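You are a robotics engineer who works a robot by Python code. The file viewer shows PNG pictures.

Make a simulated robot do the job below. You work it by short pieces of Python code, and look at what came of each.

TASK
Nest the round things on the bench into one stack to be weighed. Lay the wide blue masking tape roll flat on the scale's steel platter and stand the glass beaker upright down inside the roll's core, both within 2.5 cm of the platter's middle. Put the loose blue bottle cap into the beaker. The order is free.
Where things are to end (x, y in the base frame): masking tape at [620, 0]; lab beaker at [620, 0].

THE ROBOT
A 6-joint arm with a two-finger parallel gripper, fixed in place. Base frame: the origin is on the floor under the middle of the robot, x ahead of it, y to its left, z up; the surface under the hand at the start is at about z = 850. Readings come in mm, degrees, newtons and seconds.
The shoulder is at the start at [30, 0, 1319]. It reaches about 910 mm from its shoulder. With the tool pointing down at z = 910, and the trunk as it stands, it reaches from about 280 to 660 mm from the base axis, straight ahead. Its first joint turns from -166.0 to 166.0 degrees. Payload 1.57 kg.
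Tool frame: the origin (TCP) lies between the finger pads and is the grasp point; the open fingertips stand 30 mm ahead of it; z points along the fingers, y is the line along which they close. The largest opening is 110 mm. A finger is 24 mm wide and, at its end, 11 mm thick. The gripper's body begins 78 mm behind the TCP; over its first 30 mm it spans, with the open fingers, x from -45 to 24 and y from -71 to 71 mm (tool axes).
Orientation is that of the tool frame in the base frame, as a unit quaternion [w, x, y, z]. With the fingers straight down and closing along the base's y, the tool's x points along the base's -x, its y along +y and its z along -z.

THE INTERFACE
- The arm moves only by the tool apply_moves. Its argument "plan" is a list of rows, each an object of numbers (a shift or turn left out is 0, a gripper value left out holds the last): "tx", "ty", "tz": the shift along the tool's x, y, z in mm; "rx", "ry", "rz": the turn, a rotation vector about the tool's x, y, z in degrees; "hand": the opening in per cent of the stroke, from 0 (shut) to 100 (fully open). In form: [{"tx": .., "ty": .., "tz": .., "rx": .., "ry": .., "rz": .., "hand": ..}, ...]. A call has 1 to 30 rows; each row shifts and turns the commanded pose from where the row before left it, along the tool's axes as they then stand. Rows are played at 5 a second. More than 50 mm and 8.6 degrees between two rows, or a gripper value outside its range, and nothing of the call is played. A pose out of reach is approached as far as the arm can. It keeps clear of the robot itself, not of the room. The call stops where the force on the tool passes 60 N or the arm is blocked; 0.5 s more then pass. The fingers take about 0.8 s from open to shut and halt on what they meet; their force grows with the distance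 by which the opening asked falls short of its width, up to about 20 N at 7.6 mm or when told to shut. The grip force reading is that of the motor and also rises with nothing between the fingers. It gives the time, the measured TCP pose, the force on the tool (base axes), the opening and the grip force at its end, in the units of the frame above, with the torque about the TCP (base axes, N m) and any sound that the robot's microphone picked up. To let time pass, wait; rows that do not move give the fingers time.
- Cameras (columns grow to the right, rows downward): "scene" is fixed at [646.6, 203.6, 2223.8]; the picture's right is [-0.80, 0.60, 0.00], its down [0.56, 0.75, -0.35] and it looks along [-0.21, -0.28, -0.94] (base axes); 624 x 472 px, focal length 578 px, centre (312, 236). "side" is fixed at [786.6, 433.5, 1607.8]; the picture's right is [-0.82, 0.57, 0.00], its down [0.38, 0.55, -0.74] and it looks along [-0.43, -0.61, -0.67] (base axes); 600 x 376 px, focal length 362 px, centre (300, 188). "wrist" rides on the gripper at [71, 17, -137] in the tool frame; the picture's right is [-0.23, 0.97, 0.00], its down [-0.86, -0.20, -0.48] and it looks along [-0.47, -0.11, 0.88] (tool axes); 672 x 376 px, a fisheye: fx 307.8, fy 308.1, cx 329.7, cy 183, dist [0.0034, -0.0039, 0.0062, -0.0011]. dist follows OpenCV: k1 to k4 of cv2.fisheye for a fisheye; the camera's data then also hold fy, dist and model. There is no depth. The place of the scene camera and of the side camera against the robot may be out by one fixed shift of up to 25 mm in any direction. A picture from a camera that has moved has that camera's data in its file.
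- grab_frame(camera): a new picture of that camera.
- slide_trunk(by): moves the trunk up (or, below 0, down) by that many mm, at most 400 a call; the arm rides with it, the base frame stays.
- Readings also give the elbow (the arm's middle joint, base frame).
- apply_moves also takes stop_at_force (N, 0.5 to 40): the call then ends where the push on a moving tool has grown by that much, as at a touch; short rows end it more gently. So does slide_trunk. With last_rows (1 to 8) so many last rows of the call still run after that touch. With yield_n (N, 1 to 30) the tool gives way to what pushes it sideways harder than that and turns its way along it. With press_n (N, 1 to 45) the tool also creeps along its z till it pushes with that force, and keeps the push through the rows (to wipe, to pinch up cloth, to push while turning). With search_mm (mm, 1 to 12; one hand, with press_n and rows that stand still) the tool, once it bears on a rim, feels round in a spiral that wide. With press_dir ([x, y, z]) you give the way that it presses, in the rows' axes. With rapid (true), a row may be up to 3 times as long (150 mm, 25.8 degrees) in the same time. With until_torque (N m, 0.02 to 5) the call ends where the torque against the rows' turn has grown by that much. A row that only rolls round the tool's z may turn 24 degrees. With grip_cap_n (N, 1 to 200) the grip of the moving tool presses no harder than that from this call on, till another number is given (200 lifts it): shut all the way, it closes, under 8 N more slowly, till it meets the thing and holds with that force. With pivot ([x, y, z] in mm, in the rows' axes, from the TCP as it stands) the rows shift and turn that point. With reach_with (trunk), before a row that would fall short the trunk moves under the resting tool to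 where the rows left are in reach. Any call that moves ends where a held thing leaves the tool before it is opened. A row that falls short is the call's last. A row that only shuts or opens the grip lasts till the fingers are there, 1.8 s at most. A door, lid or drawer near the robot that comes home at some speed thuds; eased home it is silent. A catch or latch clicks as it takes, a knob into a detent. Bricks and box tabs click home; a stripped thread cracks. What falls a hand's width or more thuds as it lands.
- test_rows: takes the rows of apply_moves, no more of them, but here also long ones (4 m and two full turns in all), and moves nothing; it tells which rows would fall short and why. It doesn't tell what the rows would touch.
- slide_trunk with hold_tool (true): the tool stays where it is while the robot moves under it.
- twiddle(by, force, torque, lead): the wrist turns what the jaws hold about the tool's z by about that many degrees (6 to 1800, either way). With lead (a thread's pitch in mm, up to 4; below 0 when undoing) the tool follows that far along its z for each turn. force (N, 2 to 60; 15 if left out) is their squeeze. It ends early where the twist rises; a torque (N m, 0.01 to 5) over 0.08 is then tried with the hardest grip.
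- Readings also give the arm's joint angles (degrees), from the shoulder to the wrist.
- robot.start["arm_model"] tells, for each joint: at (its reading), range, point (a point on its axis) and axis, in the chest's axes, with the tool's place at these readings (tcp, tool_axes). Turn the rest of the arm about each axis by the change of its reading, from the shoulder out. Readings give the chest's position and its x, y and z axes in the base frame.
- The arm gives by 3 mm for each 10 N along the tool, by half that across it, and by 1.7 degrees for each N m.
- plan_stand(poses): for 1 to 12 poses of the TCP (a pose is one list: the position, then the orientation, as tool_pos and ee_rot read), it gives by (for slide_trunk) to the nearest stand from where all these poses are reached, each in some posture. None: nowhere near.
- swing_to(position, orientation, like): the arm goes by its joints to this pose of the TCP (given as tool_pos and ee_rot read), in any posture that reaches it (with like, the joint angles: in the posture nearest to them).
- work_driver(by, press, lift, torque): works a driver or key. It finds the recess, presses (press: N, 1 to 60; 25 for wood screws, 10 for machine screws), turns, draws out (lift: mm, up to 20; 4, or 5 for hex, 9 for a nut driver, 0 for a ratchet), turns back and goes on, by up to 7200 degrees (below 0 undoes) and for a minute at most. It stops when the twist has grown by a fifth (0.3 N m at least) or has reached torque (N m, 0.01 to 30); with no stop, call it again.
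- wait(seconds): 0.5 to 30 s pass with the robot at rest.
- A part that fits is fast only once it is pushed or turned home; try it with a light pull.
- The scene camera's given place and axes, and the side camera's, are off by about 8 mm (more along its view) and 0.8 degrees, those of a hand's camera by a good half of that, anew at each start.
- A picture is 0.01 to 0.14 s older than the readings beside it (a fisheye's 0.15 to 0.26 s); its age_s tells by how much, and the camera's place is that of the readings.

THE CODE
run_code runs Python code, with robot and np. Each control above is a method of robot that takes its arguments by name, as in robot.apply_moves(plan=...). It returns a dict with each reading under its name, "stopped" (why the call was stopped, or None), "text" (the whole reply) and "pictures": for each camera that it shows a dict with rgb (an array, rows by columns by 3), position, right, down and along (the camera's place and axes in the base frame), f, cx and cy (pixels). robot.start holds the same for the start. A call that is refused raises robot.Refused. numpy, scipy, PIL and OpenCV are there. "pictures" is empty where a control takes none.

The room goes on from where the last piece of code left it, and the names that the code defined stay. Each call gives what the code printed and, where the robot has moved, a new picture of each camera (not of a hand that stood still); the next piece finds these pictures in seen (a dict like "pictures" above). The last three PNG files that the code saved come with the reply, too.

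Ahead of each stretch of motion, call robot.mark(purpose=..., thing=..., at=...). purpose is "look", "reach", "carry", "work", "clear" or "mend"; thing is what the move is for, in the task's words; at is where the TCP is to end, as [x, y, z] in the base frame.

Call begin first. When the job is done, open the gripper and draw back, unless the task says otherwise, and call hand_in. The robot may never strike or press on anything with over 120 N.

Request:
begin()

```text
The code runs in /workdir/runs/start0.
time: 0.0
tool_pos: [89.9, -373.0, 1248.9]
ee_rot: [0.0, 0.0, 1.0, 0.0]
force: [-0.9, -0.4, 0.3]
ft_torque: [-0.03, -0.02, -0.02]
grip_width: 110.0
gripper_force: 0.1
joint angles: [80.8, 10.9, 0.0, 115.0, -17.2, 63.4, -98.0]
elbow: [45.0, -97.4, 1649.7]
trunk travel left (down, up): [-312.0, 278.0]
chest position: [-0.1, 0.1, 1319.7]
chest axes: [[1.0, 0.0002, 0.0], [-0.0002, 1.0, 0.0], [0.0, 0.0, 1.0]]
at 0 s; pictures: scene, wrist, side
```

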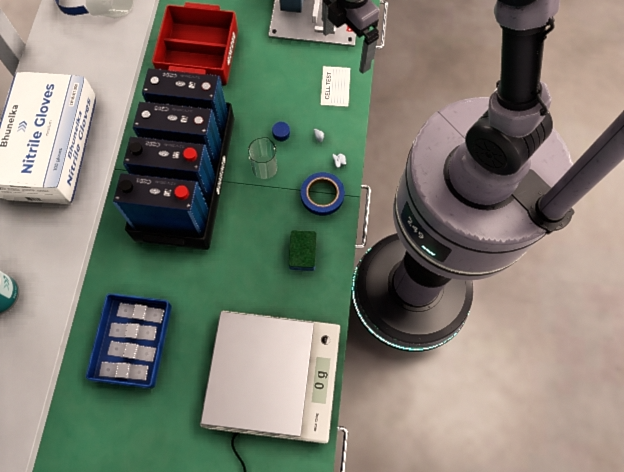

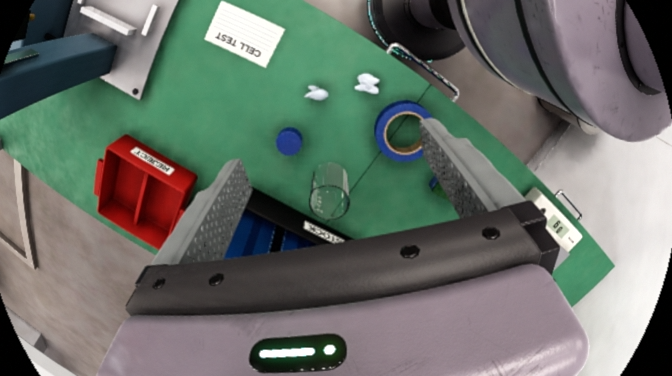

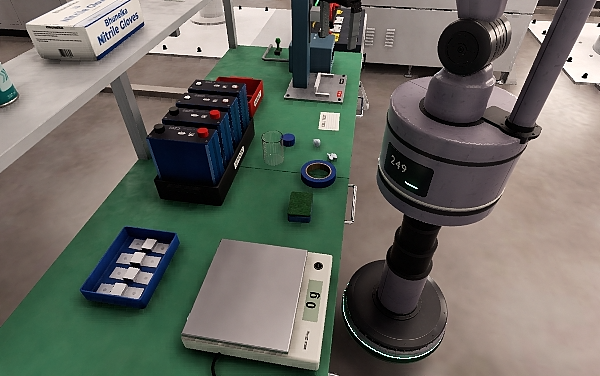

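```python
import cv2, json
from PIL import Image
print(robot.start.keys())
print(robot.start['text'])
print(robot.start['arm_model'])
P=robot.start['pictures']
for k,v in P.items():
    print(k,{a:b for a,b in v.items() if a!='rgb'})
def crop(p,box,s,name):
    im=Image.fromarray(p['rgb']).crop(box); im=im.resize((im.width*s,im.height*s),Image.BICUBIC); im.save(name)
crop(P['scene'],(230,100,370,230),7,'a.png')
crop(P['side'],(245,115,355,200),9,'b.png')
crop(P['wrist'],(260,80,460,240),5,'c.png')
```

```text
dict_keys(['stopped', 'text', 'time', 'tool_pos', 'ee_rot', 'force', 'ft_torque', 'grip_width', 'gripper_force', 'joint angles', 'elbow', 'trunk travel left (down, up)', 'chest position', 'chest axes', 'pictures', 'arm_model'])
time: 0.0
tool_pos: [89.9, -373.0, 1248.9]
ee_rot: [0.0, 0.0, 1.0, 0.0]
force: [-0.9, -0.4, 0.3]
ft_torque: [-0.03, -0.02, -0.02]
grip_width: 110.0
gripper_force: 0.1
joint angles: [80.8, 10.9, 0.0, 115.0, -17.2, 63.4, -98.0]
elbow: [45.0, -97.4, 1649.7]
trunk travel left (down, up): [-312.0, 278.0]
chest position: [-0.1, 0.1, 1319.7]
chest axes: [[1.0, 0.0002, 0.0], [-0.0002, 1.0, 0.0], [0.0, 0.0, 1.0]]
{'at': [80.83, 10.86, 0.0, 115.04, -17.15, 63.36, -97.99], 'range': [[-164.0, 164.0], [-84.0, 118.0], [0.0, 0.0], [2.0, 147.0], [-164.0, 164.0], [-164.0, 164.0], [-172.0, 172.0]], 'point': [[30.0, 0.0, -161.9], [30.0, 0.0, 0.0], [33.1, -19.2, 101.1], [46.0, -99.3, 330.2], [62.5, -201.5, 300.3], [90.3, -373.7, 174.0], [90.3, -373.7, 104.0]], 'axis': [[0.0, 0.0, -1.0], [0.9872, 0.1593, 0.0], [0.0, 0.0, 0.0], [0.9872, 0.1593, 0.0], [0.129, -0.7996, -0.5864], [0.8575, -0.1203, -0.5002], [0.0, 0.0, -1.0]], 'slides': [False, False, False, False, False, False, False], 'tcp': [90.3, -373.7, -69.0], 'tool_axes': [[-1.0, -0.0002, 0.0], [-0.0002, 1.0,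 0.0], [0.0, 0.0, -1.0]]}
scene {'position': array([ 646.6,  203.6, 2223.8]), 'right': array([-0.7972,  0.6037,  0.    ]), 'down': array([ 0.5647,  0.7458, -0.3534]), 'along': array([-0.2133, -0.2817, -0.9355]), 'f': 578.1, 'cx': 312.0, 'cy': 236.0, 'age_s': 0.099}
wrist {'position': array([  19.1, -355.7, 1385.3]), 'right': array([2.273e-01, 9.738e-01, 8.000e-04]), 'down': array([ 0.8551, -0.1999,  0.4784]), 'along': array([ 0.466 , -0.108 , -0.8781]), 'f': 307.8, 'cx': 329.7, 'cy': 183.0, 'fy': 308.1, 'dist': array([ 0.0034, -0.0039,  0.0062, -0.0011]), 'model': 'fisheye', 'age_s': 0.198}
side {'position': array([ 786.6,  433.5, 1607.8]), 'right': array([-0.8198,  0.5727,  0.    ]), 'down': array([ 0.3825,  0.5475, -0.7443]), 'along': array([-0.4262, -0.6101, -0.6679]), 'f': 361.9, 'cx': 300.0, 'cy': 188.0, 'age_s': 0.093}
at 0 s; pictures: a.png, b.png, c.png
```

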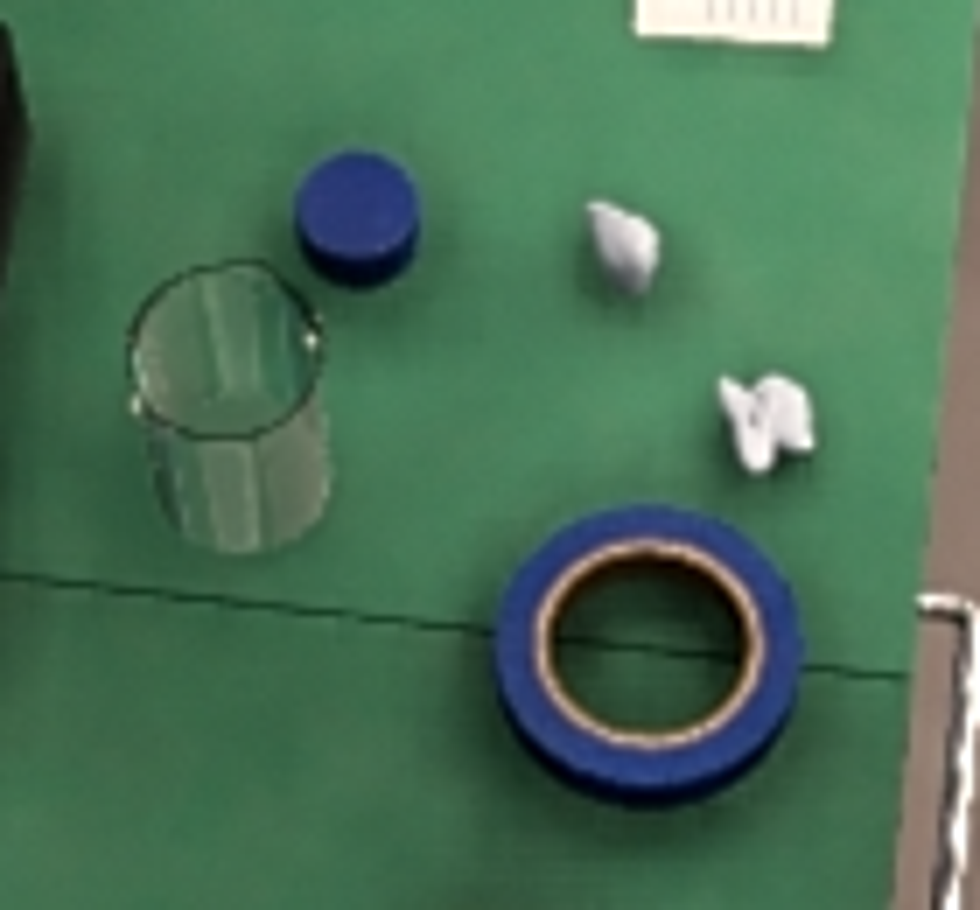

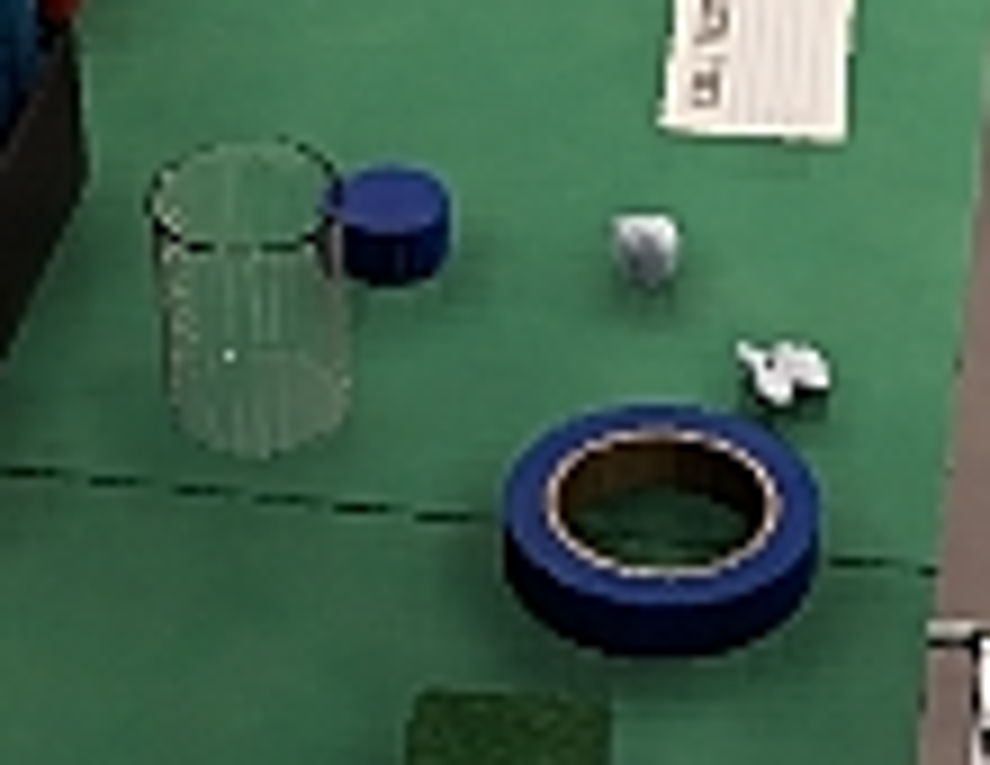

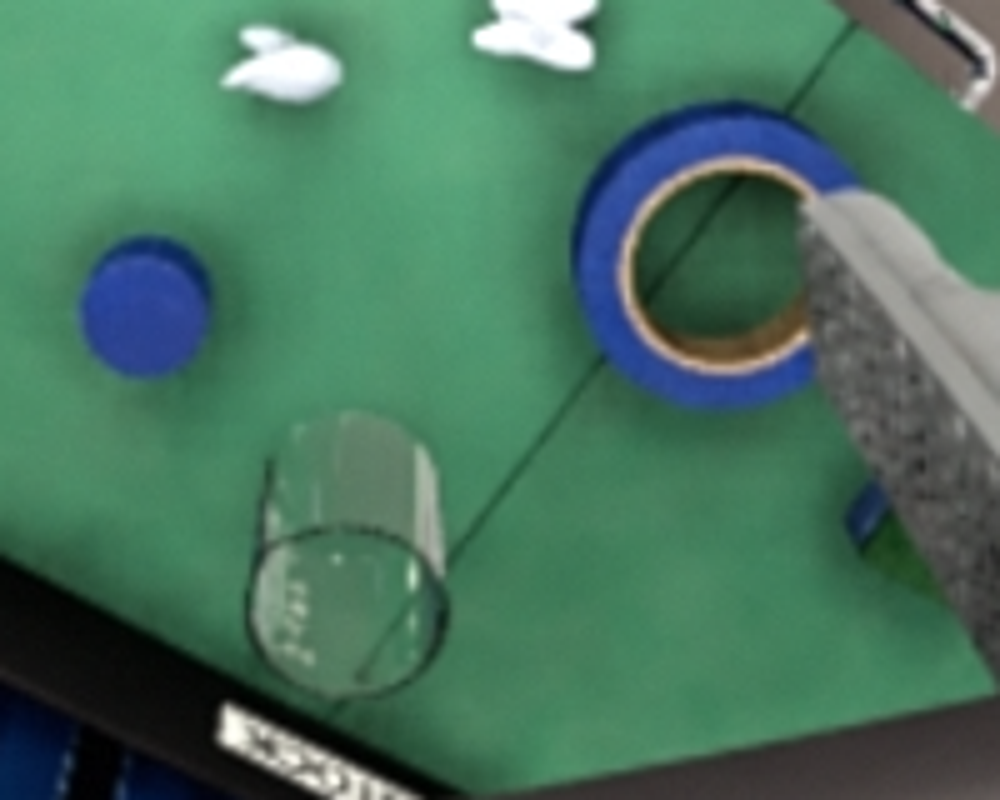

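```python
from scipy.spatial.transform import Rotation as Rot
from scipy.optimize import least_squares
def axes(p):
    return np.array([p['right'],p['down'],p['along']]).T
def ray(p,u,v):
    if p.get('model')=='fisheye':
        K=np.array([[p['f'],0,p['cx']],[0,p['fy'],p['cy']],[0,0,1]])
        x,y=cv2.fisheye.undistortPoints(np.array([[[u,v]]],float),K,np.array(p['dist'],float))[0,0]
    else:
        x,y=(u-p['cx'])/p['f'],(v-p['cy'])/p['f']
    d=axes(p)@np.array([x,y,1]); return np.array(p['position']),d/np.linalg.norm(d)
def proj(p,X):
    X=np.atleast_2d(X); c=(X-p['position'])@axes(p)
    if p.get('model')=='fisheye':
        r=np.hypot(c[:,0],c[:,1]); th=np.arctan2(r,c[:,2]); k=p['dist']
        td=th*(1+k[0]*th**2+k[1]*th**4+k[2]*th**6+k[3]*th**8)
        return np.c_[p['cx']+p['f']*td*c[:,0]/r,p['cy']+p['fy']*td*c[:,1]/r]
    return np.c_[p['cx']+p['f']*c[:,0]/c[:,2],p['cy']+p['f']*c[:,1]/c[:,2]]
def onz(p,u,v,z):
    o,d=ray(p,u,v); return o+d*(z-o[2])/d[2]
def tri(obs):
    A=np.zeros((3,3));b=np.zeros(3)
    for p,u,v in obs:
        o,d=ray(p,u,v);M=np.eye(3)-np.outer(d,d);A+=M;b+=M@o
    X=np.linalg.solve(A,b)
    return X,[np.round(proj(p,X)[0]-[u,v],1) for p,u,v in obs]
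S,W,D=P['scene'],P['wrist'],P['side']
fs=lambda x,y:(S,230+x/7,100+y/7)
fd=lambda x,y:(D,245+x/9,115+y/9)
fw=lambda x,y:(W,260+x/5,80+y/5)
np.set_printoptions(precision=1,suppress=True)
for n,o in dict(tape=[fs(651,644),fd(663,503),fw(727,266)],cap=[fs(357,205),fd(392,197),fw(144,316)],btop=[fs(226,350),fd(248,196),fw(348,612)],bbot=[fs(241,470),fd(260,402),fw(352,490)]).items():
    print(n,tri(o),tri(o[:2])[0])
    for z in (850,875,930): print('  ',z,[onz(*a,z) for a in o])
for c in [(221,311),(314,323),(301,436),(201,424)]: print(onz(S,*c,890))
for c in [(222,239),(306,251),(287,353),(182,334)]: print(onz(D,*c,890))
crop(S,(185,295,355,460),6,'a.png')
crop(D,(170,225,345,376),6,'b.png')
crop(W,(0,0,672,376),2,'c.png')
```

```text
tape (array([ 230.1, -271.2,  874.5]), [array([6.7, 0.2]), array([-2.2,  0.6]), array([-3.3,  4.7])]) [ 235.  -273.3  878. ]
   850 [array([ 236.2, -290.8,  850. ]), array([ 203.8, -292.8,  850. ]), array([ 232.2, -259.6,  850. ])]
   875 [array([ 243.6, -281.8,  875. ]), array([ 223.1, -268.9,  875. ]), array([ 222.3, -264.1,  875. ])]
   930 [array([ 260.1, -262. ,  930. ]), array([ 265.4, -216.2,  930. ]), array([ 200.4, -274. ,  930. ])]
cap (array([ 205.1, -483.3,  874.3]), [array([7.6, 0.5]), array([-2. ,  1.3]), array([-4.8,  6.6])]) [ 211.3 -485.4  881.3]
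   850 [array([ 212.8, -509.5,  850. ]), array([ 174.9, -516.5,  850. ]), array([ 203.3, -476.8,  850. ])]
   875 [array([ 220.7, -496.5,  875. ]), array([ 195.1, -485.2,  875. ]), array([ 194.7, -471.1,  875. ])]
   930 [array([ 238.1, -468. ,  930. ]), array([ 239.5, -416.2,  930. ]), array([ 175.8, -458.7,  930. ])]
btop (array([ 301.1, -429.5,  941.6]), [array([7.2, 0.7]), array([-2.1,  1.4]), array([-4.6,  5.9])]) [ 305.3 -432.8  946.6]
   850 [array([ 290.7, -488.1,  850. ]), array([ 223.3, -551.2,  850. ]), array([ 347.3, -432. ,  850. ])]
   875 [array([ 297.2, -475.5,  875. ]), array([ 241.9, -518.8,  875. ]), array([ 331.9, -428.5,  875. ])]
   930 [array([ 311.4, -447.8,  930. ]), array([ 282.8, -447.3,  930. ]), array([ 298.2, -420.6,  930. ])]
bbot (array([ 302.2, -428.7,  850.1]), [array([7.3, 0.9]), array([-2.1,  1. ]), array([-4.3,  5.3])]) [ 305.6 -434.3  852.4]
   850 [array([ 316.1, -442.6,  850. ]), array([ 293.1, -429.5,  850. ]), array([ 292.6, -417.7,  850. ])]
   875 [array([ 322.1, -430.8,  875. ]), array([ 309.4, -401.1,  875. ]), array([ 279.8, -414.8,  875. ])]
   930 [array([ 335.3, -404.9,  930. ]), array([ 345.2, -338.4,  930. ]), array([ 251.7, -408.4,  930. ])]
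[ 626.8 -176.9  890. ]
[469.8 -22.2 890. ]
[643.1 159.3 890. ]
[803.3   6.7 890. ]
[ 604.9 -176.2  890. ]
[450.7 -21.3 890. ]
[628.1 161.9 890. ]
[783.2   6.5 890. ]
at 0 s; pictures: a.png, b.png, c.png
```

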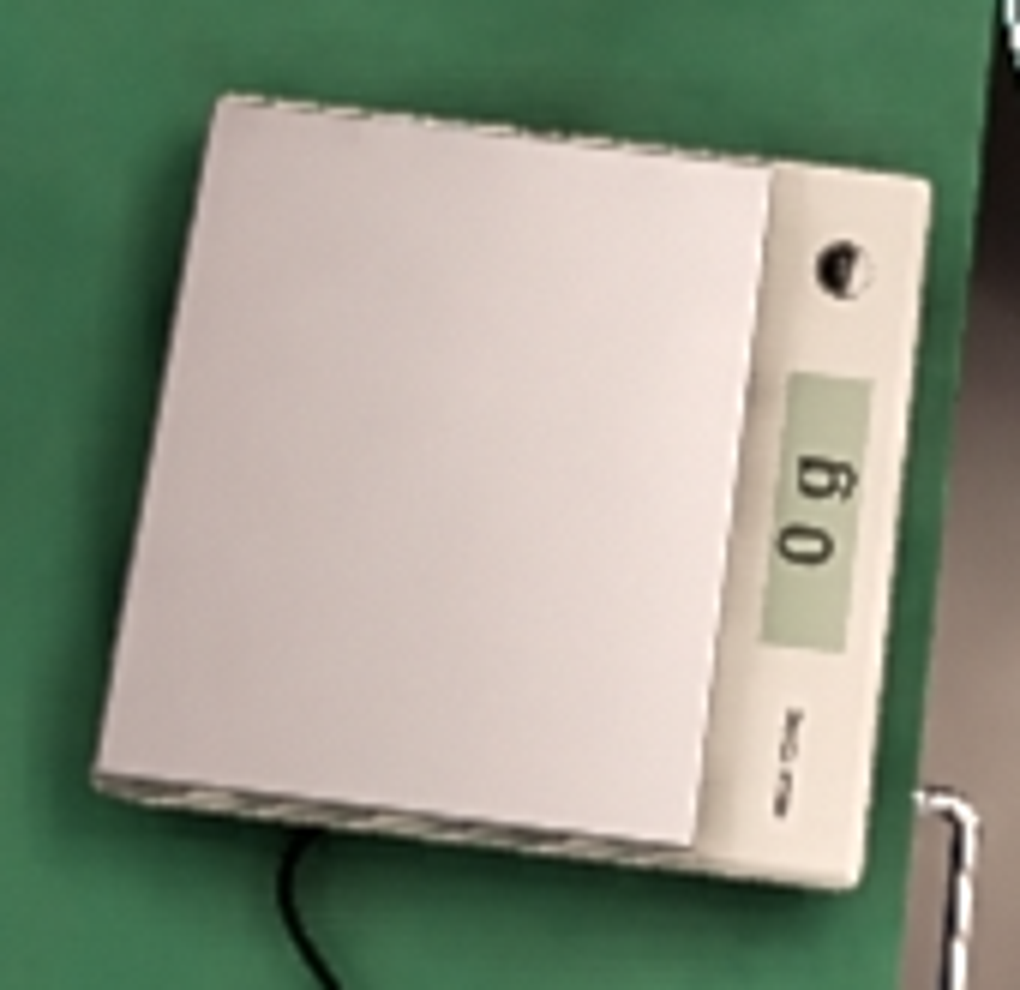

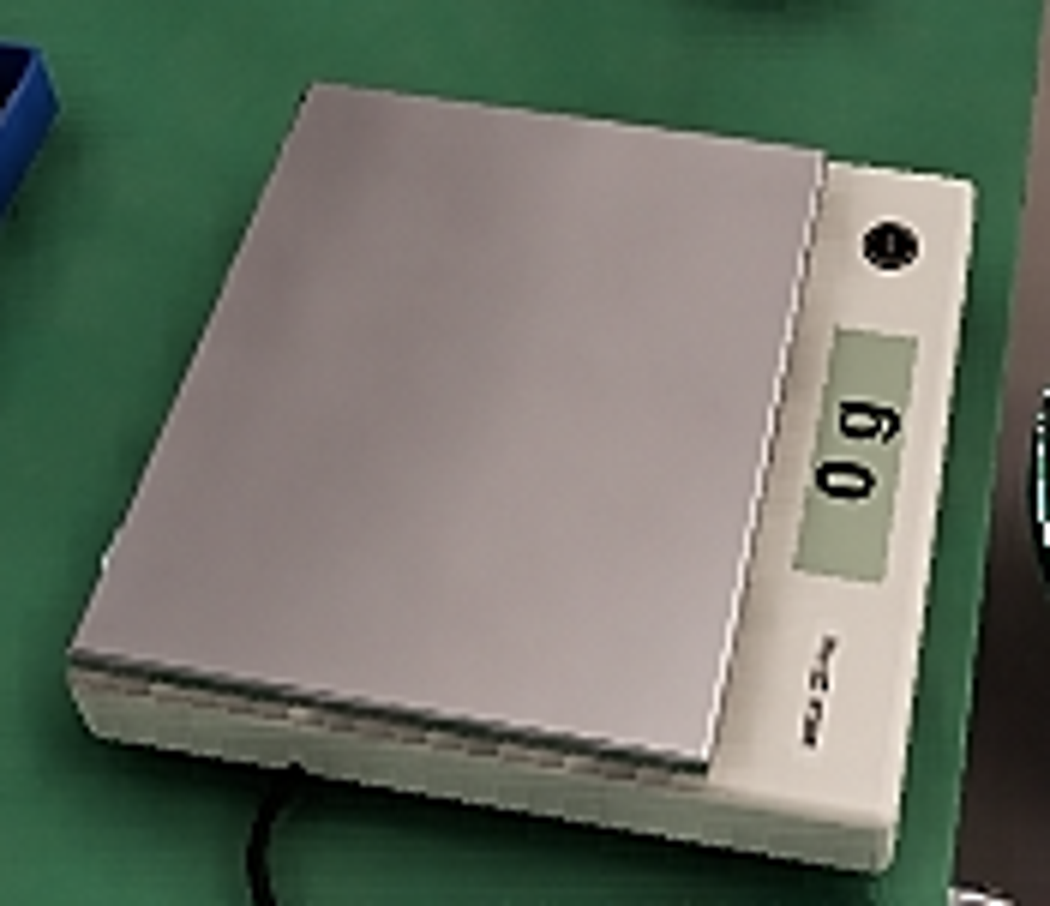

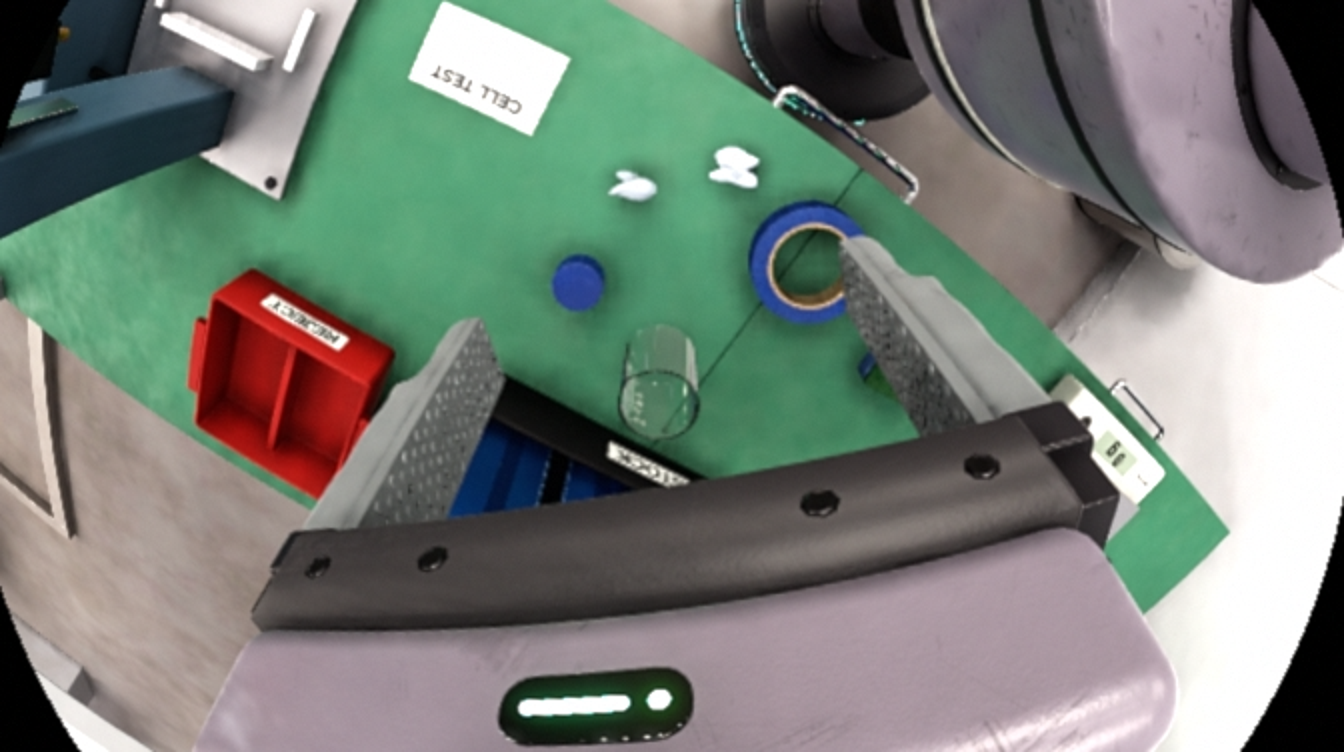

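```python
crop(S,(255,10,385,120),8,'a.png')
crop(D,(275,65,375,140),10,'b.png')
crop(W,(510,170,630,310),7,'c.png')
```

```text
at 0 s; pictures: a.png, b.png, c.png
```

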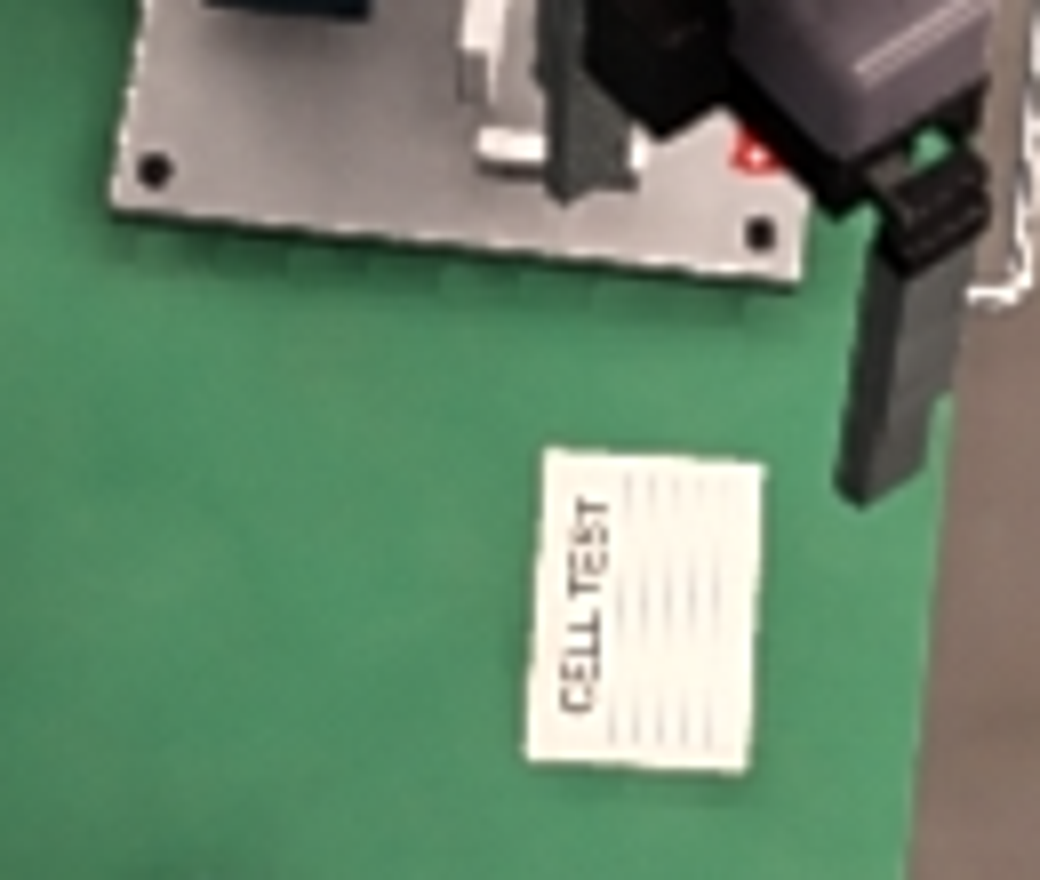

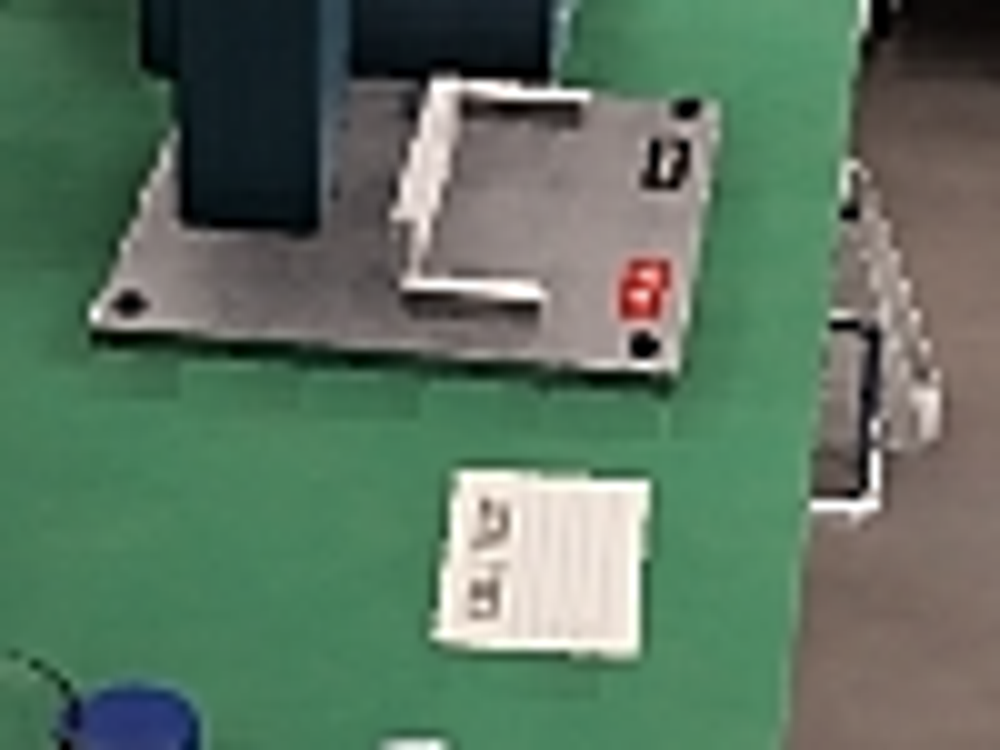

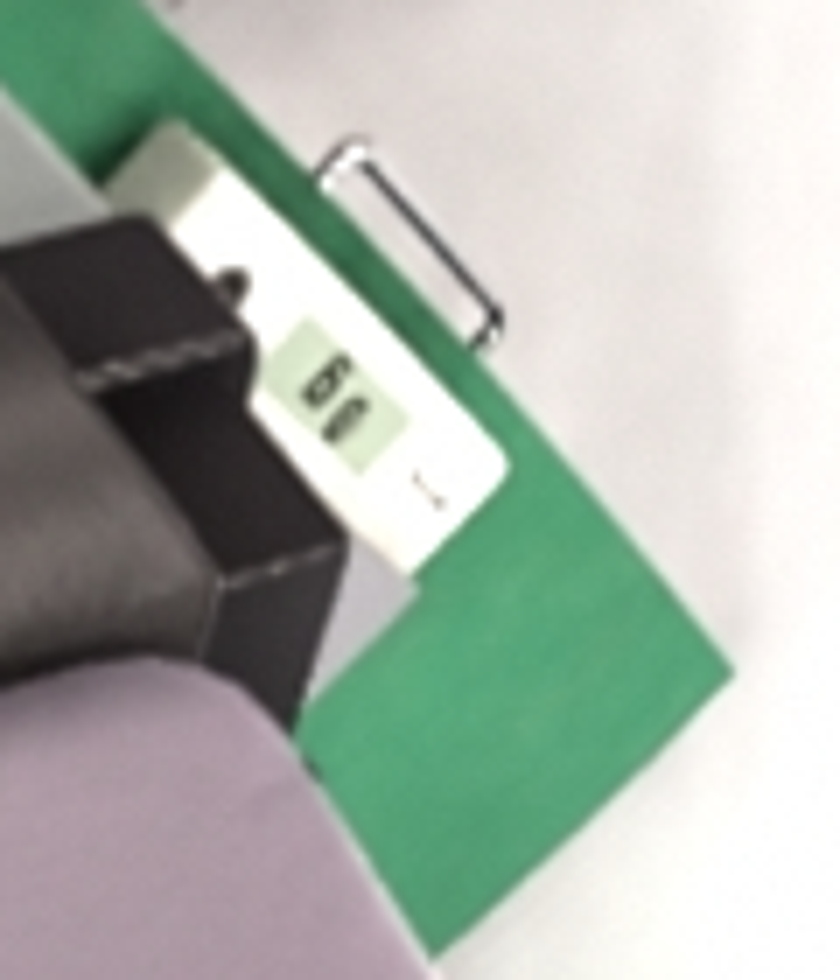

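```python
pics={'S':S,'D':D,'W0':W}
pobs=[] # (pic,name,u,v)
def add(pic,x0,y0,s,**k):
    for n,(x,y) in k.items(): pobs.append((pic,n,x0+x/s,y0+y/s))
add('S',255,10,8,cTL=(546,448),cTR=(766,465),cBR=(745,772),cBL=(525,759),scr=(154,171),scr2=(760,233))
add('D',275,65,10,cTL=(457,470),cTR=(652,481),cBR=(638,657),cBL=(434,640),scr=(128,302),scr2=(644,345))
add('W0',0,0,2,cTL=(409,78),cTR=(444,1),cBR=(570,58),cBL=(533,135),scr=(271,183))
add('S',185,295,6,dTL=(789,372),dTR=(876,380),dBR=(844,654),dBL=(758,643),pTL=(220,101),pTR=(772,168),pBR=(693,846),pBL=(100,770))
add('D',170,225,6,dTL=(836,326),dTR=(919,337),dBR=(884,584),dBL=(793,571),pTL=(313,84),pTR=(824,153),pBR=(708,762),pBL=(72,649))
add('W0',510,170,7,dTR=(309,316),dBR=(410,418),dBL=(362,477),dTL=(262,370),pBR=(419,594))
add('S',230,100,7,tape=(651,644),cap=(357,205),btop=(226,350))
add('D',245,115,9,tape=(663,503),cap=(392,197),btop=(248,196))
add('W0',260,80,5,tape=(727,266),cap=(144,316),btop=(348,612))
def corr(p,c):
    q=dict(p); A=axes(p); U,_,Vt=np.linalg.svd(A); A=U@Vt
    if p.get('model')=='fisheye':
        t,r=A@c[15:18],c[18:21]
    elif p['f']>500: t,r=c[0:3]+c[3:6],c[6:9]
    else: t,r=c[0:3]+c[9:12],c[12:15]
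    A=A@Rot.from_rotvec(np.radians(r)).as_matrix()
    q.update(position=p['position']+t,right=A[:,0],down=A[:,1],along=A[:,2]); return q
sig=np.array([12]*3+[6]*3+[.5]*3+[6]*3+[.5]*3+[3]*3+[.3]*3)
def bundle():
    names=sorted({o[1] for o in pobs})
    X0=np.array([tri([(pics[o[0]],o[2],o[3]) for o in pobs if o[1]==n])[0] for n in names])
    def res(x):
        c=x[:21];X=dict(zip(names,x[21:].reshape(-1,3)))
        cp={k:corr(p,c) for k,p in pics.items()}
        r=[(proj(cp[k],X[n])[0]-[u,v])/0.5 for k,n,u,v in pobs]
        r.append(c/sig)
        cz=np.array([X[n][2] for n in names if n[0]=='c' and n!='cap']); r.append((cz-cz.mean())/.3); r.append([(cz.mean()-850.5)/3])
        pp=np.array([X[n] for n in names if n[0]=='p']); r.append((pp[:,2]-pp[:,2].mean())/.3); r.append((pp.mean(0)[:2]-[620,0])/4)
        return np.concatenate(r)
    s=least_squares(res,np.r_[np.zeros(21),X0.ravel()])
    print('cost',s.cost,len(s.fun)); return s.x[:21],dict(zip(names,s.x[21:].reshape(-1,3)))
C,X=bundle()
print(np.array2string(C.reshape(-1,3),precision=2))
for n in X: print(n,X[n])
print(np.mean([X[n] for n in X if n[0]=='p'],0))
Sc,Dc,Wc=[corr(p,C) for p in (S,D,W)]
print('wads',onz(Sc,339.5,160,860),onz(Sc,319,135,860),'sponge',[onz(Sc,*a,880) for a in [(291,231),(316,232),(314,267),(289,265)]])
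print('tray',[onz(Dc,*a,850) for a in [(222,206),(250,143)]],'batt',tri([(Sc,182,191),(Dc,202,131)]))
def R_of(r): 
    q=r['ee_rot']; return Rot.from_quat([q[1],q[2],q[3],q[0]])
def Ryaw(y): return Rot.from_euler('z',y,degrees=True)*Rot.from_quat([0,1,0,0])
def quat(R):
    q=R.as_quat(); return [q[3],q[0],q[1],q[2]]
def circ(c,r,n=90):
    a=np.linspace(0,2*np.pi,n,endpoint=False); return np.c_[c[0]+r*np.cos(a),c[1]+r*np.sin(a),np.full(n,c[2])]
def overlay(p,box,s,name,sets):
    im=Image.fromarray(p['rgb']).crop(box); im=np.array(im.resize((im.width*s,im.height*s),Image.BICUBIC))
    for pts in sets:
        for u,v in proj(p,pts): cv2.circle(im,(int((u-box[0])*s),int((v-box[1])*s)),1,(255,40,40),-1)
    Image.fromarray(im).save(name)
t,b,c=X['tape'],X['btop'],X['cap']
sets=[circ(t,56),circ(t,38),circ([t[0],t[1],850],56),circ(b,33),circ([b[0],b[1],850],32),circ(c,22.5),circ([c[0],c[1],850],22.5)]
overlay(Sc,(230,100,370,230),7,'a.png',sets);overlay(Dc,(245,115,355,200),9,'b.png',sets);overlay(Wc,(260,80,460,240),5,'c.png',sets)
```

```text
cost 19.685636987741916 126
[[-5.38 -6.13 -7.64]
 [-1.85  1.36 -3.43]
 [-0.18  0.82  0.68]
 [ 0.51 -2.9   1.52]
 [-0.3   0.08  0.32]
 [-1.24  2.35 -1.31]
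 [-0.04 -0.33 -0.43]]
btop [ 293.7 -423.8  941.2]
cBL [  58.  -483.9  848.7]
cBR [   0.9 -434.3  848.7]
cTL [ -27.  -579.6  848.7]
cTR [ -83.7 -527.7  848.7]
cap [ 197.9 -477.8  872. ]
dBL [567.2 124.5 899.9]
dBR [545.  145.8 898.8]
dTL [497.3  56.  902.2]
dTR [475.7  76.5 902.5]
pBL [779.9  14.5 911.1]
pBR [629.6 165.5 911.1]
pTL [ 607.6 -158.1  911. ]
pTR [457.4  -8.2 911. ]
scr [  15.9 -753.3  860.5]
scr2 [-140.2 -600.   859.3]
tape [ 224.3 -267.6  870.3]
[618.6   3.4 911.1]
wads [ 128.9 -315.7  860. ] [ 125.  -407.7  860. ] sponge [array([ 355.1, -228.5,  880. ]), array([ 308. , -188.6,  880. ]), array([ 367.7, -120.5,  880. ]), array([ 412.2, -161.6,  880. ])]
tray [array([ 537.5, -322.5,  850. ]), array([ 313.3, -554.3,  850. ])] batt (array([ 527.1, -385.9, 1072.3]), [array([-0.5,  0.1]), array([ 0.4, -0. ])])
at 0 s; pictures: a.png, b.png, c.png
```

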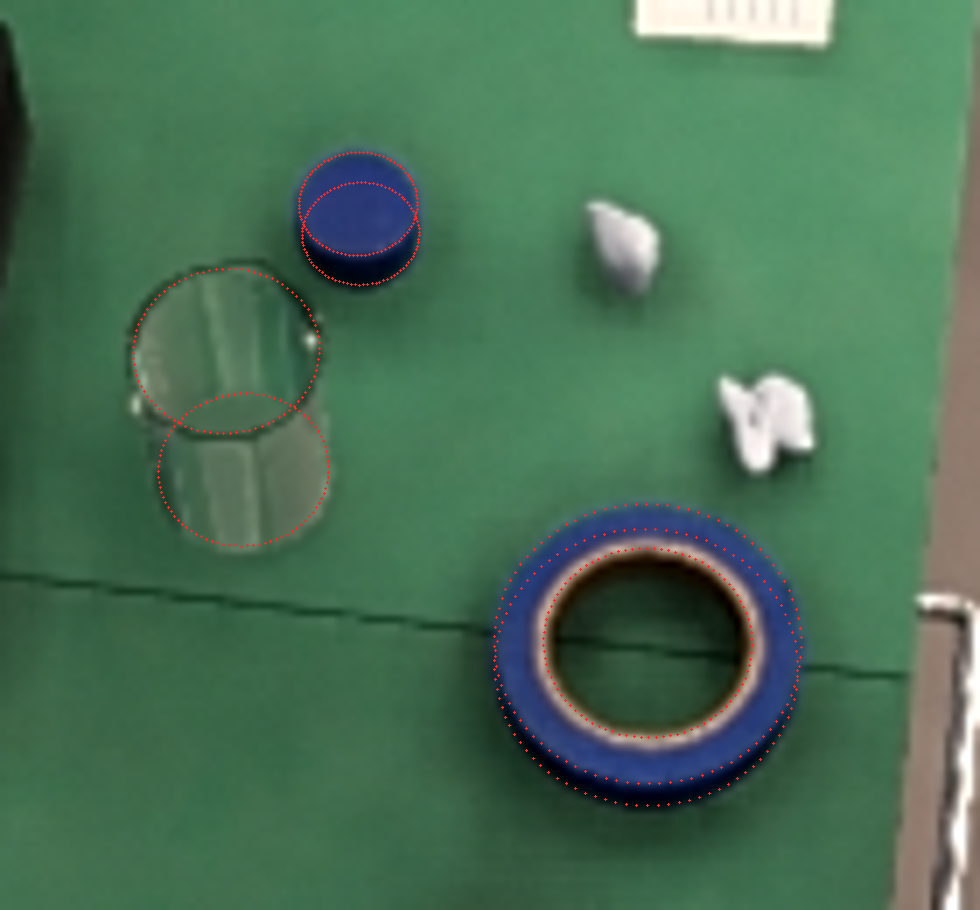

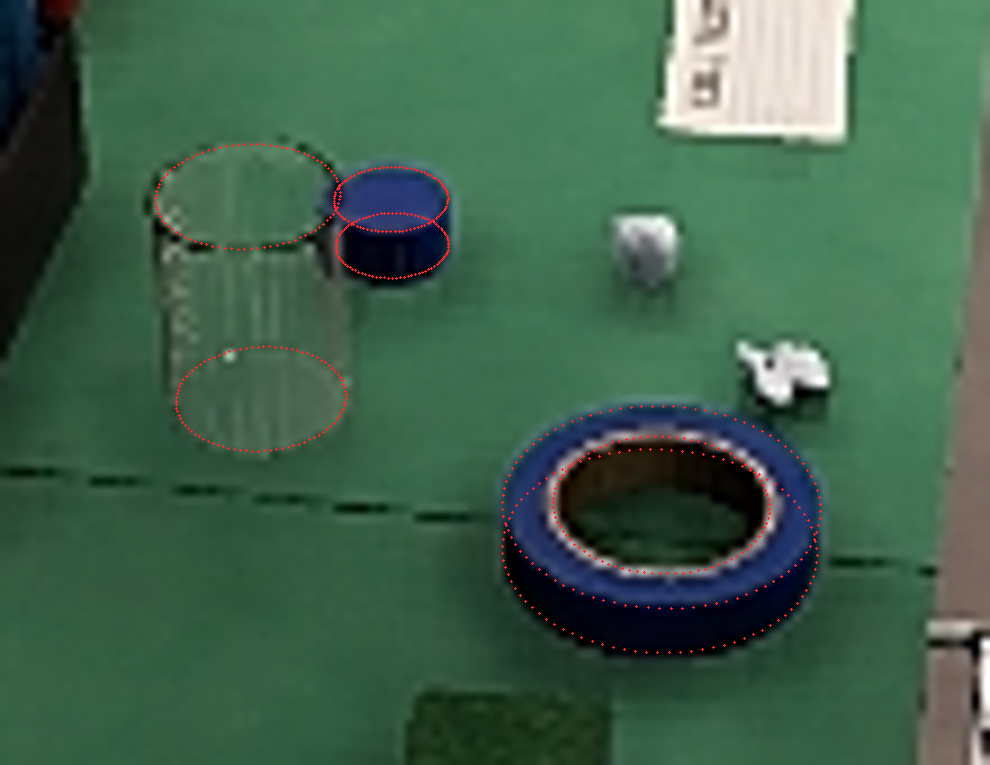

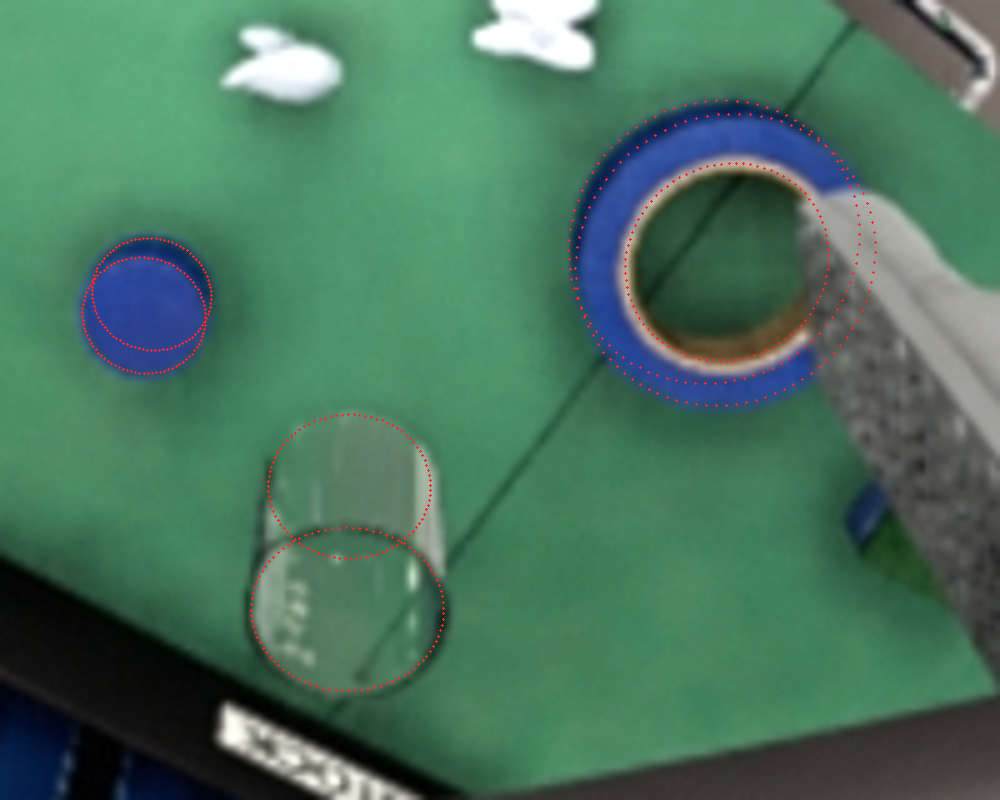

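```python
last=robot.start
cmdp=np.array(last['tool_pos'],float); cmdR=R_of(last); cmdh=100.
def path_rows(pts,R1=None,hand=None,step=35,n=None,blend=60,rot_win=(0,1),hand_win=(0,.8)):
    pts=[cmdp]+[np.array(p,float) for p in pts]
    dense=[pts[0]]
    for i in range(1,len(pts)-1):
        a,b,c=pts[i-1:i+2]; la,lc=np.linalg.norm(a-b),np.linalg.norm(c-b)
        p0=b+(a-b)/la*min(blend,la/2); p2=b+(c-b)/lc*min(blend,lc/2)
        dense+=[(1-t)**2*p0+2*t*(1-t)*b+t*t*p2 for t in np.linspace(0,1,20)]
    dense=np.array(dense+[pts[-1]]); s=np.r_[0,np.cumsum(np.linalg.norm(np.diff(dense,axis=0),axis=1))]
    R1=cmdR if R1 is None else R1
    rv=(cmdR.inv()*R1).as_rotvec()
    if n is None: n=int(max(2,np.ceil(1.5*s[-1]/step),np.ceil(1.5*np.degrees(np.linalg.norm(rv))/7.5/(rot_win[1]-rot_win[0]))))
    rows=[];p,R=cmdp,cmdR
    for k in range(1,n+1):
        t=k/n;e=3*t*t-2*t**3
        q=np.array([np.interp(e*s[-1],s,dense[:,j]) for j in range(3)])
        Rq=cmdR*Rot.from_rotvec(rv*np.clip((e-rot_win[0])/(rot_win[1]-rot_win[0]),0,1))
        d=R.inv().apply(q-p); w=np.degrees((R.inv()*Rq).as_rotvec())
        row=dict(zip(['tx','ty','tz','rx','ry','rz'],map(float,np.r_[d,w])))
        if hand is not None: row['hand']=float(cmdh+(hand-cmdh)*np.clip((t-hand_win[0])/(hand_win[1]-hand_win[0]),0,1))
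        rows.append(row);p,R=q,Rq
    return rows,p,R
def go(pts,R1=None,hand=None,opts={},**k):
    global cmdp,cmdR,cmdh,last
    rows,p,R=path_rows(pts,R1,hand,**k)
    last=robot.apply_moves(plan=rows,**opts)
    cmdp,cmdR=p,R
    if hand is not None: cmdh=hand
    if last['stopped']: cmdp=np.array(last['tool_pos'],float); cmdR=R_of(last)
    print(len(rows),'rows; aim',p); print(last['text']); return last
print(robot.plan_stand(poses=[[224,-314,883]+quat(Ryaw(0)),[620,-46,944]+quat(Ryaw(0)),[294,-424,925]+quat(Ryaw(-45)),[620,0,985]+quat(Ryaw(0)),[198,-478,890]+quat(Ryaw(-45)),[620,0,1100]+quat(Ryaw(0))])['text'])
print(robot.test_rows(plan=path_rows([[224.3,-314,1020],[224.3,-314,883]])[0])['text'])
```

```text
by: -100.0
every row is in reach
at 0 s; pictures: scene, wrist, side
```

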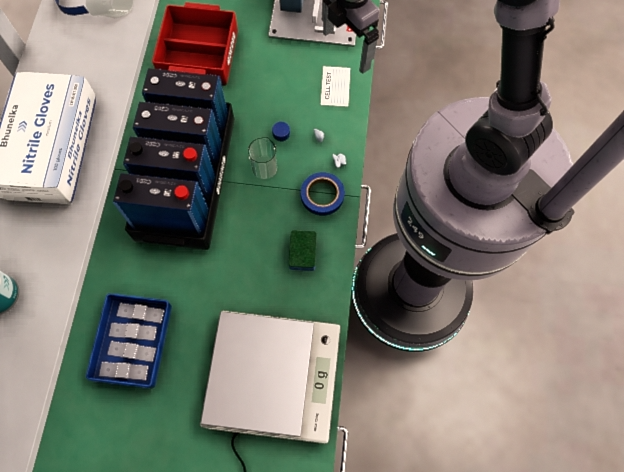

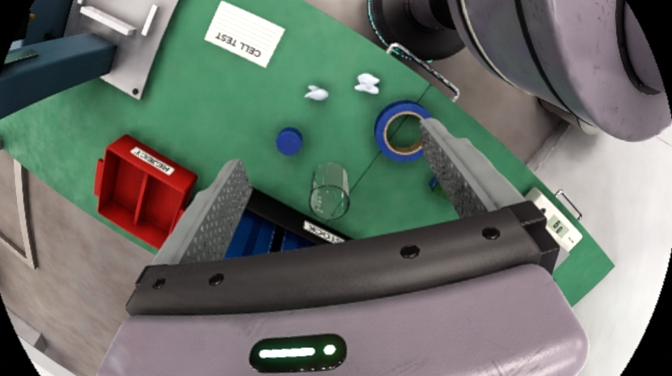

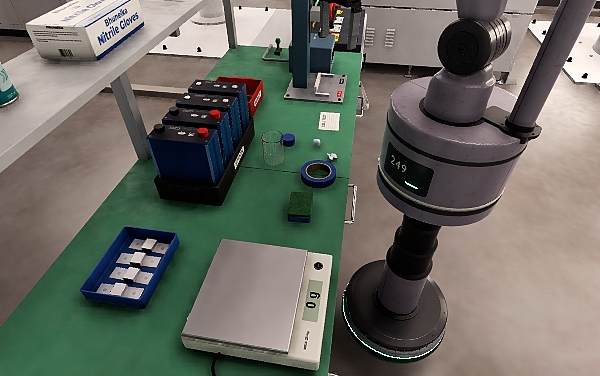

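```python
def long_rows(poses):
    rows=[];p,R=cmdp,cmdR
    for q,Rq in poses:
        q=np.array(q,float); Rq=Ryaw(Rq) if np.isscalar(Rq) else Rq
        rows.append(dict(zip(['tx','ty','tz','rx','ry','rz'],map(float,np.r_[R.inv().apply(q-p),np.degrees((R.inv()*Rq).as_rotvec())]))));p,R=q,Rq
    return rows
route=[([224,-314,1020],0),([224,-314,883],0),([224,-314,990],0),([620,-46,990],0),([620,-46,942],0),([620,-46,1020],0),([294,-424,1020],-45),([294,-424,925],-45),([294,-424,1050],-45),([620,0,1050],0),([620,0,985],0),([620,0,1080],0),([198,-478,1000],-45),([198,-478,885],-45)]
print(robot.test_rows(plan=long_rows(route))['text'])
for q,y in route: print(q,robot.plan_stand(poses=[q+quat(Ryaw(y))])['text'])
print('bench edge',onz(Sc,361,196,850),onz(Sc,338,428,850))
```

```text
every row is in reach
[224, -314, 1020] by: 0.0
[224, -314, 883] by: 0.0
[224, -314, 990] by: 0.0
[620, -46, 990] by: -100.0
[620, -46, 942] by: -100.0
[620, -46, 1020] by: 0.0
[294, -424, 1020] by: 0.0
[294, -424, 925] by: 0.0
[294, -424, 1050] by: 0.0
[620, 0, 1050] by: 0.0
[620, 0, 985] by: -100.0
[620, 0, 1080] by: 0.0
[198, -478, 1000] by: 0.0
[198, -478, 885] by: -100.0
bench edge [ 147.  -204.2  850. ] [552.2 202.2 850. ]
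at 0 s; pictures: scene, wrist, side
```

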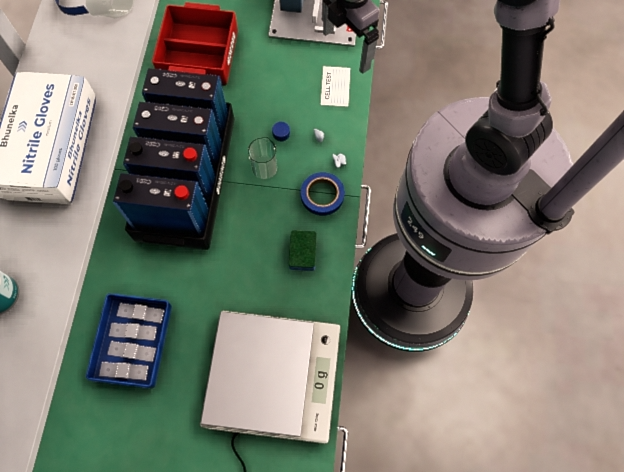

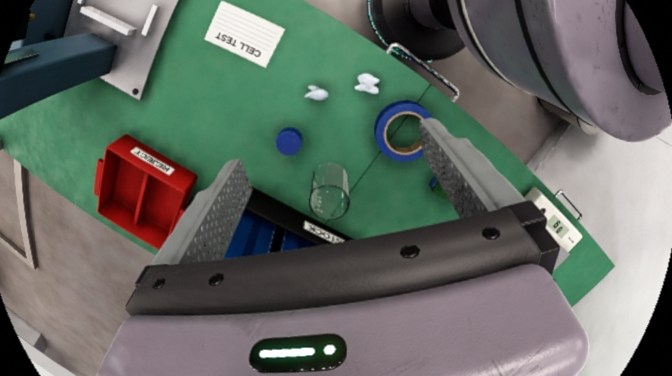

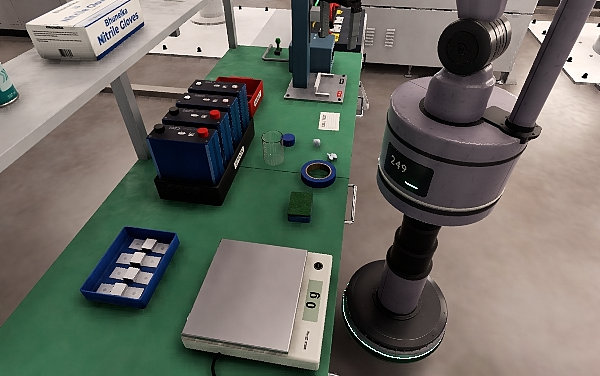

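```python
robot.mark(purpose="reach",thing="masking tape",at=[224,-314,883])
go([[224.3,-314,1060],[224.3,-314,970]],hand=50,step=42,blend=80)
```

```text
12 rows; aim [ 224.3 -314.   970. ]
time: 2.9
tool_pos: [223.1, -315.2, 970.8]
ee_rot: [0.0, 0.001, 1.0, 0.003]
force: [0.5, 0.2, 0.4]
ft_torque: [-0.04, 0.03, -0.03]
grip_width: 54.5
gripper_force: 0.1
joint angles: [58.4, 48.3, 0.0, 121.8, -2.1, 11.7, -62.1]
elbow: [175.7, -240.1, 1522.4]
joints allow a turn about the tool's z of: [230.0, -110.0]
trunk travel left (down, up): [-312.0, 278.0]
chest position: [-0.1, -0.1, 1319.7]
chest axes: [[1.0, 0.0, 0.0], [0.0, 1.0, 0.0002], [0.0, -0.0002, 1.0]]
at 3 s; pictures: scene, wrist, side
```

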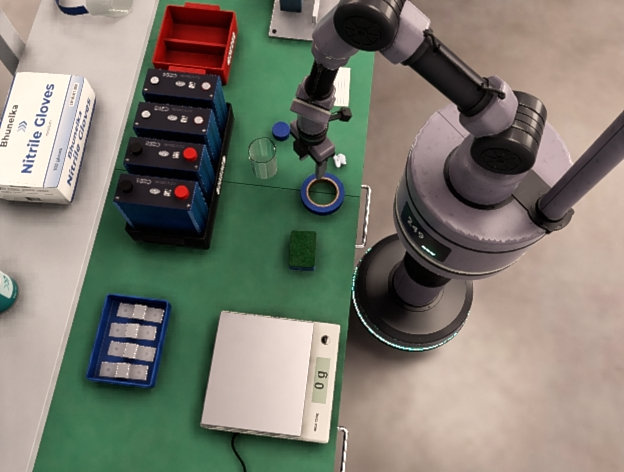

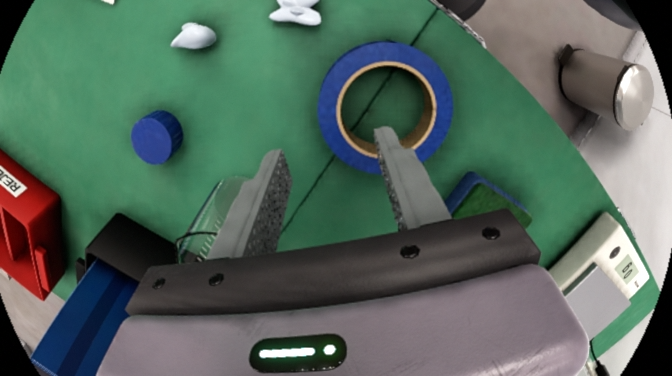

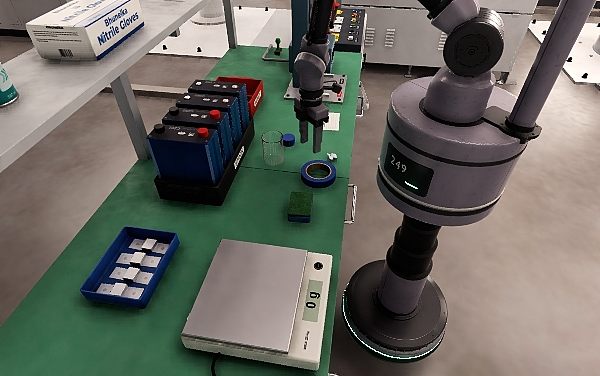

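```python
def grab(cam):
    r=robot.grab_frame(camera=cam); p=r['pictures'][cam]; return r,p
r1,W1=grab('wrist'); print(r1['text'],W1['position'],seen['wrist']['position'])
W1c=corr(W1,C)
def fingers(r,zs=(30,)):
    R=R_of(r);p=np.array(r['tool_pos']);w=r['grip_width']/2;o=[]
    for z in zs:
        for sg in(-1,1):
            cs=np.array([[-12,sg*w,z],[12,sg*w,z],[12,sg*(w+11),z],[-12,sg*(w+11),z],[-12,sg*w,z]])
            for a,b in zip(cs,cs[1:]): o+=list(np.linspace(a,b,10))
    return p+R.apply(o)
overlay(W1c,(240,20,480,240),5,'a.png',sets+[fingers(last)])
overlay(W1c,(110,90,310,280),5,'b.png',sets+[fingers(last)])
overlay(corr(seen['side'],C),(270,60,360,170),9,'c.png',[fingers(last)])
```

```text
taken [ 153.  -299.2 1107.5] [ 153.  -299.2 1107.5]
at 3 s; pictures: a.png, b.png, c.png
```

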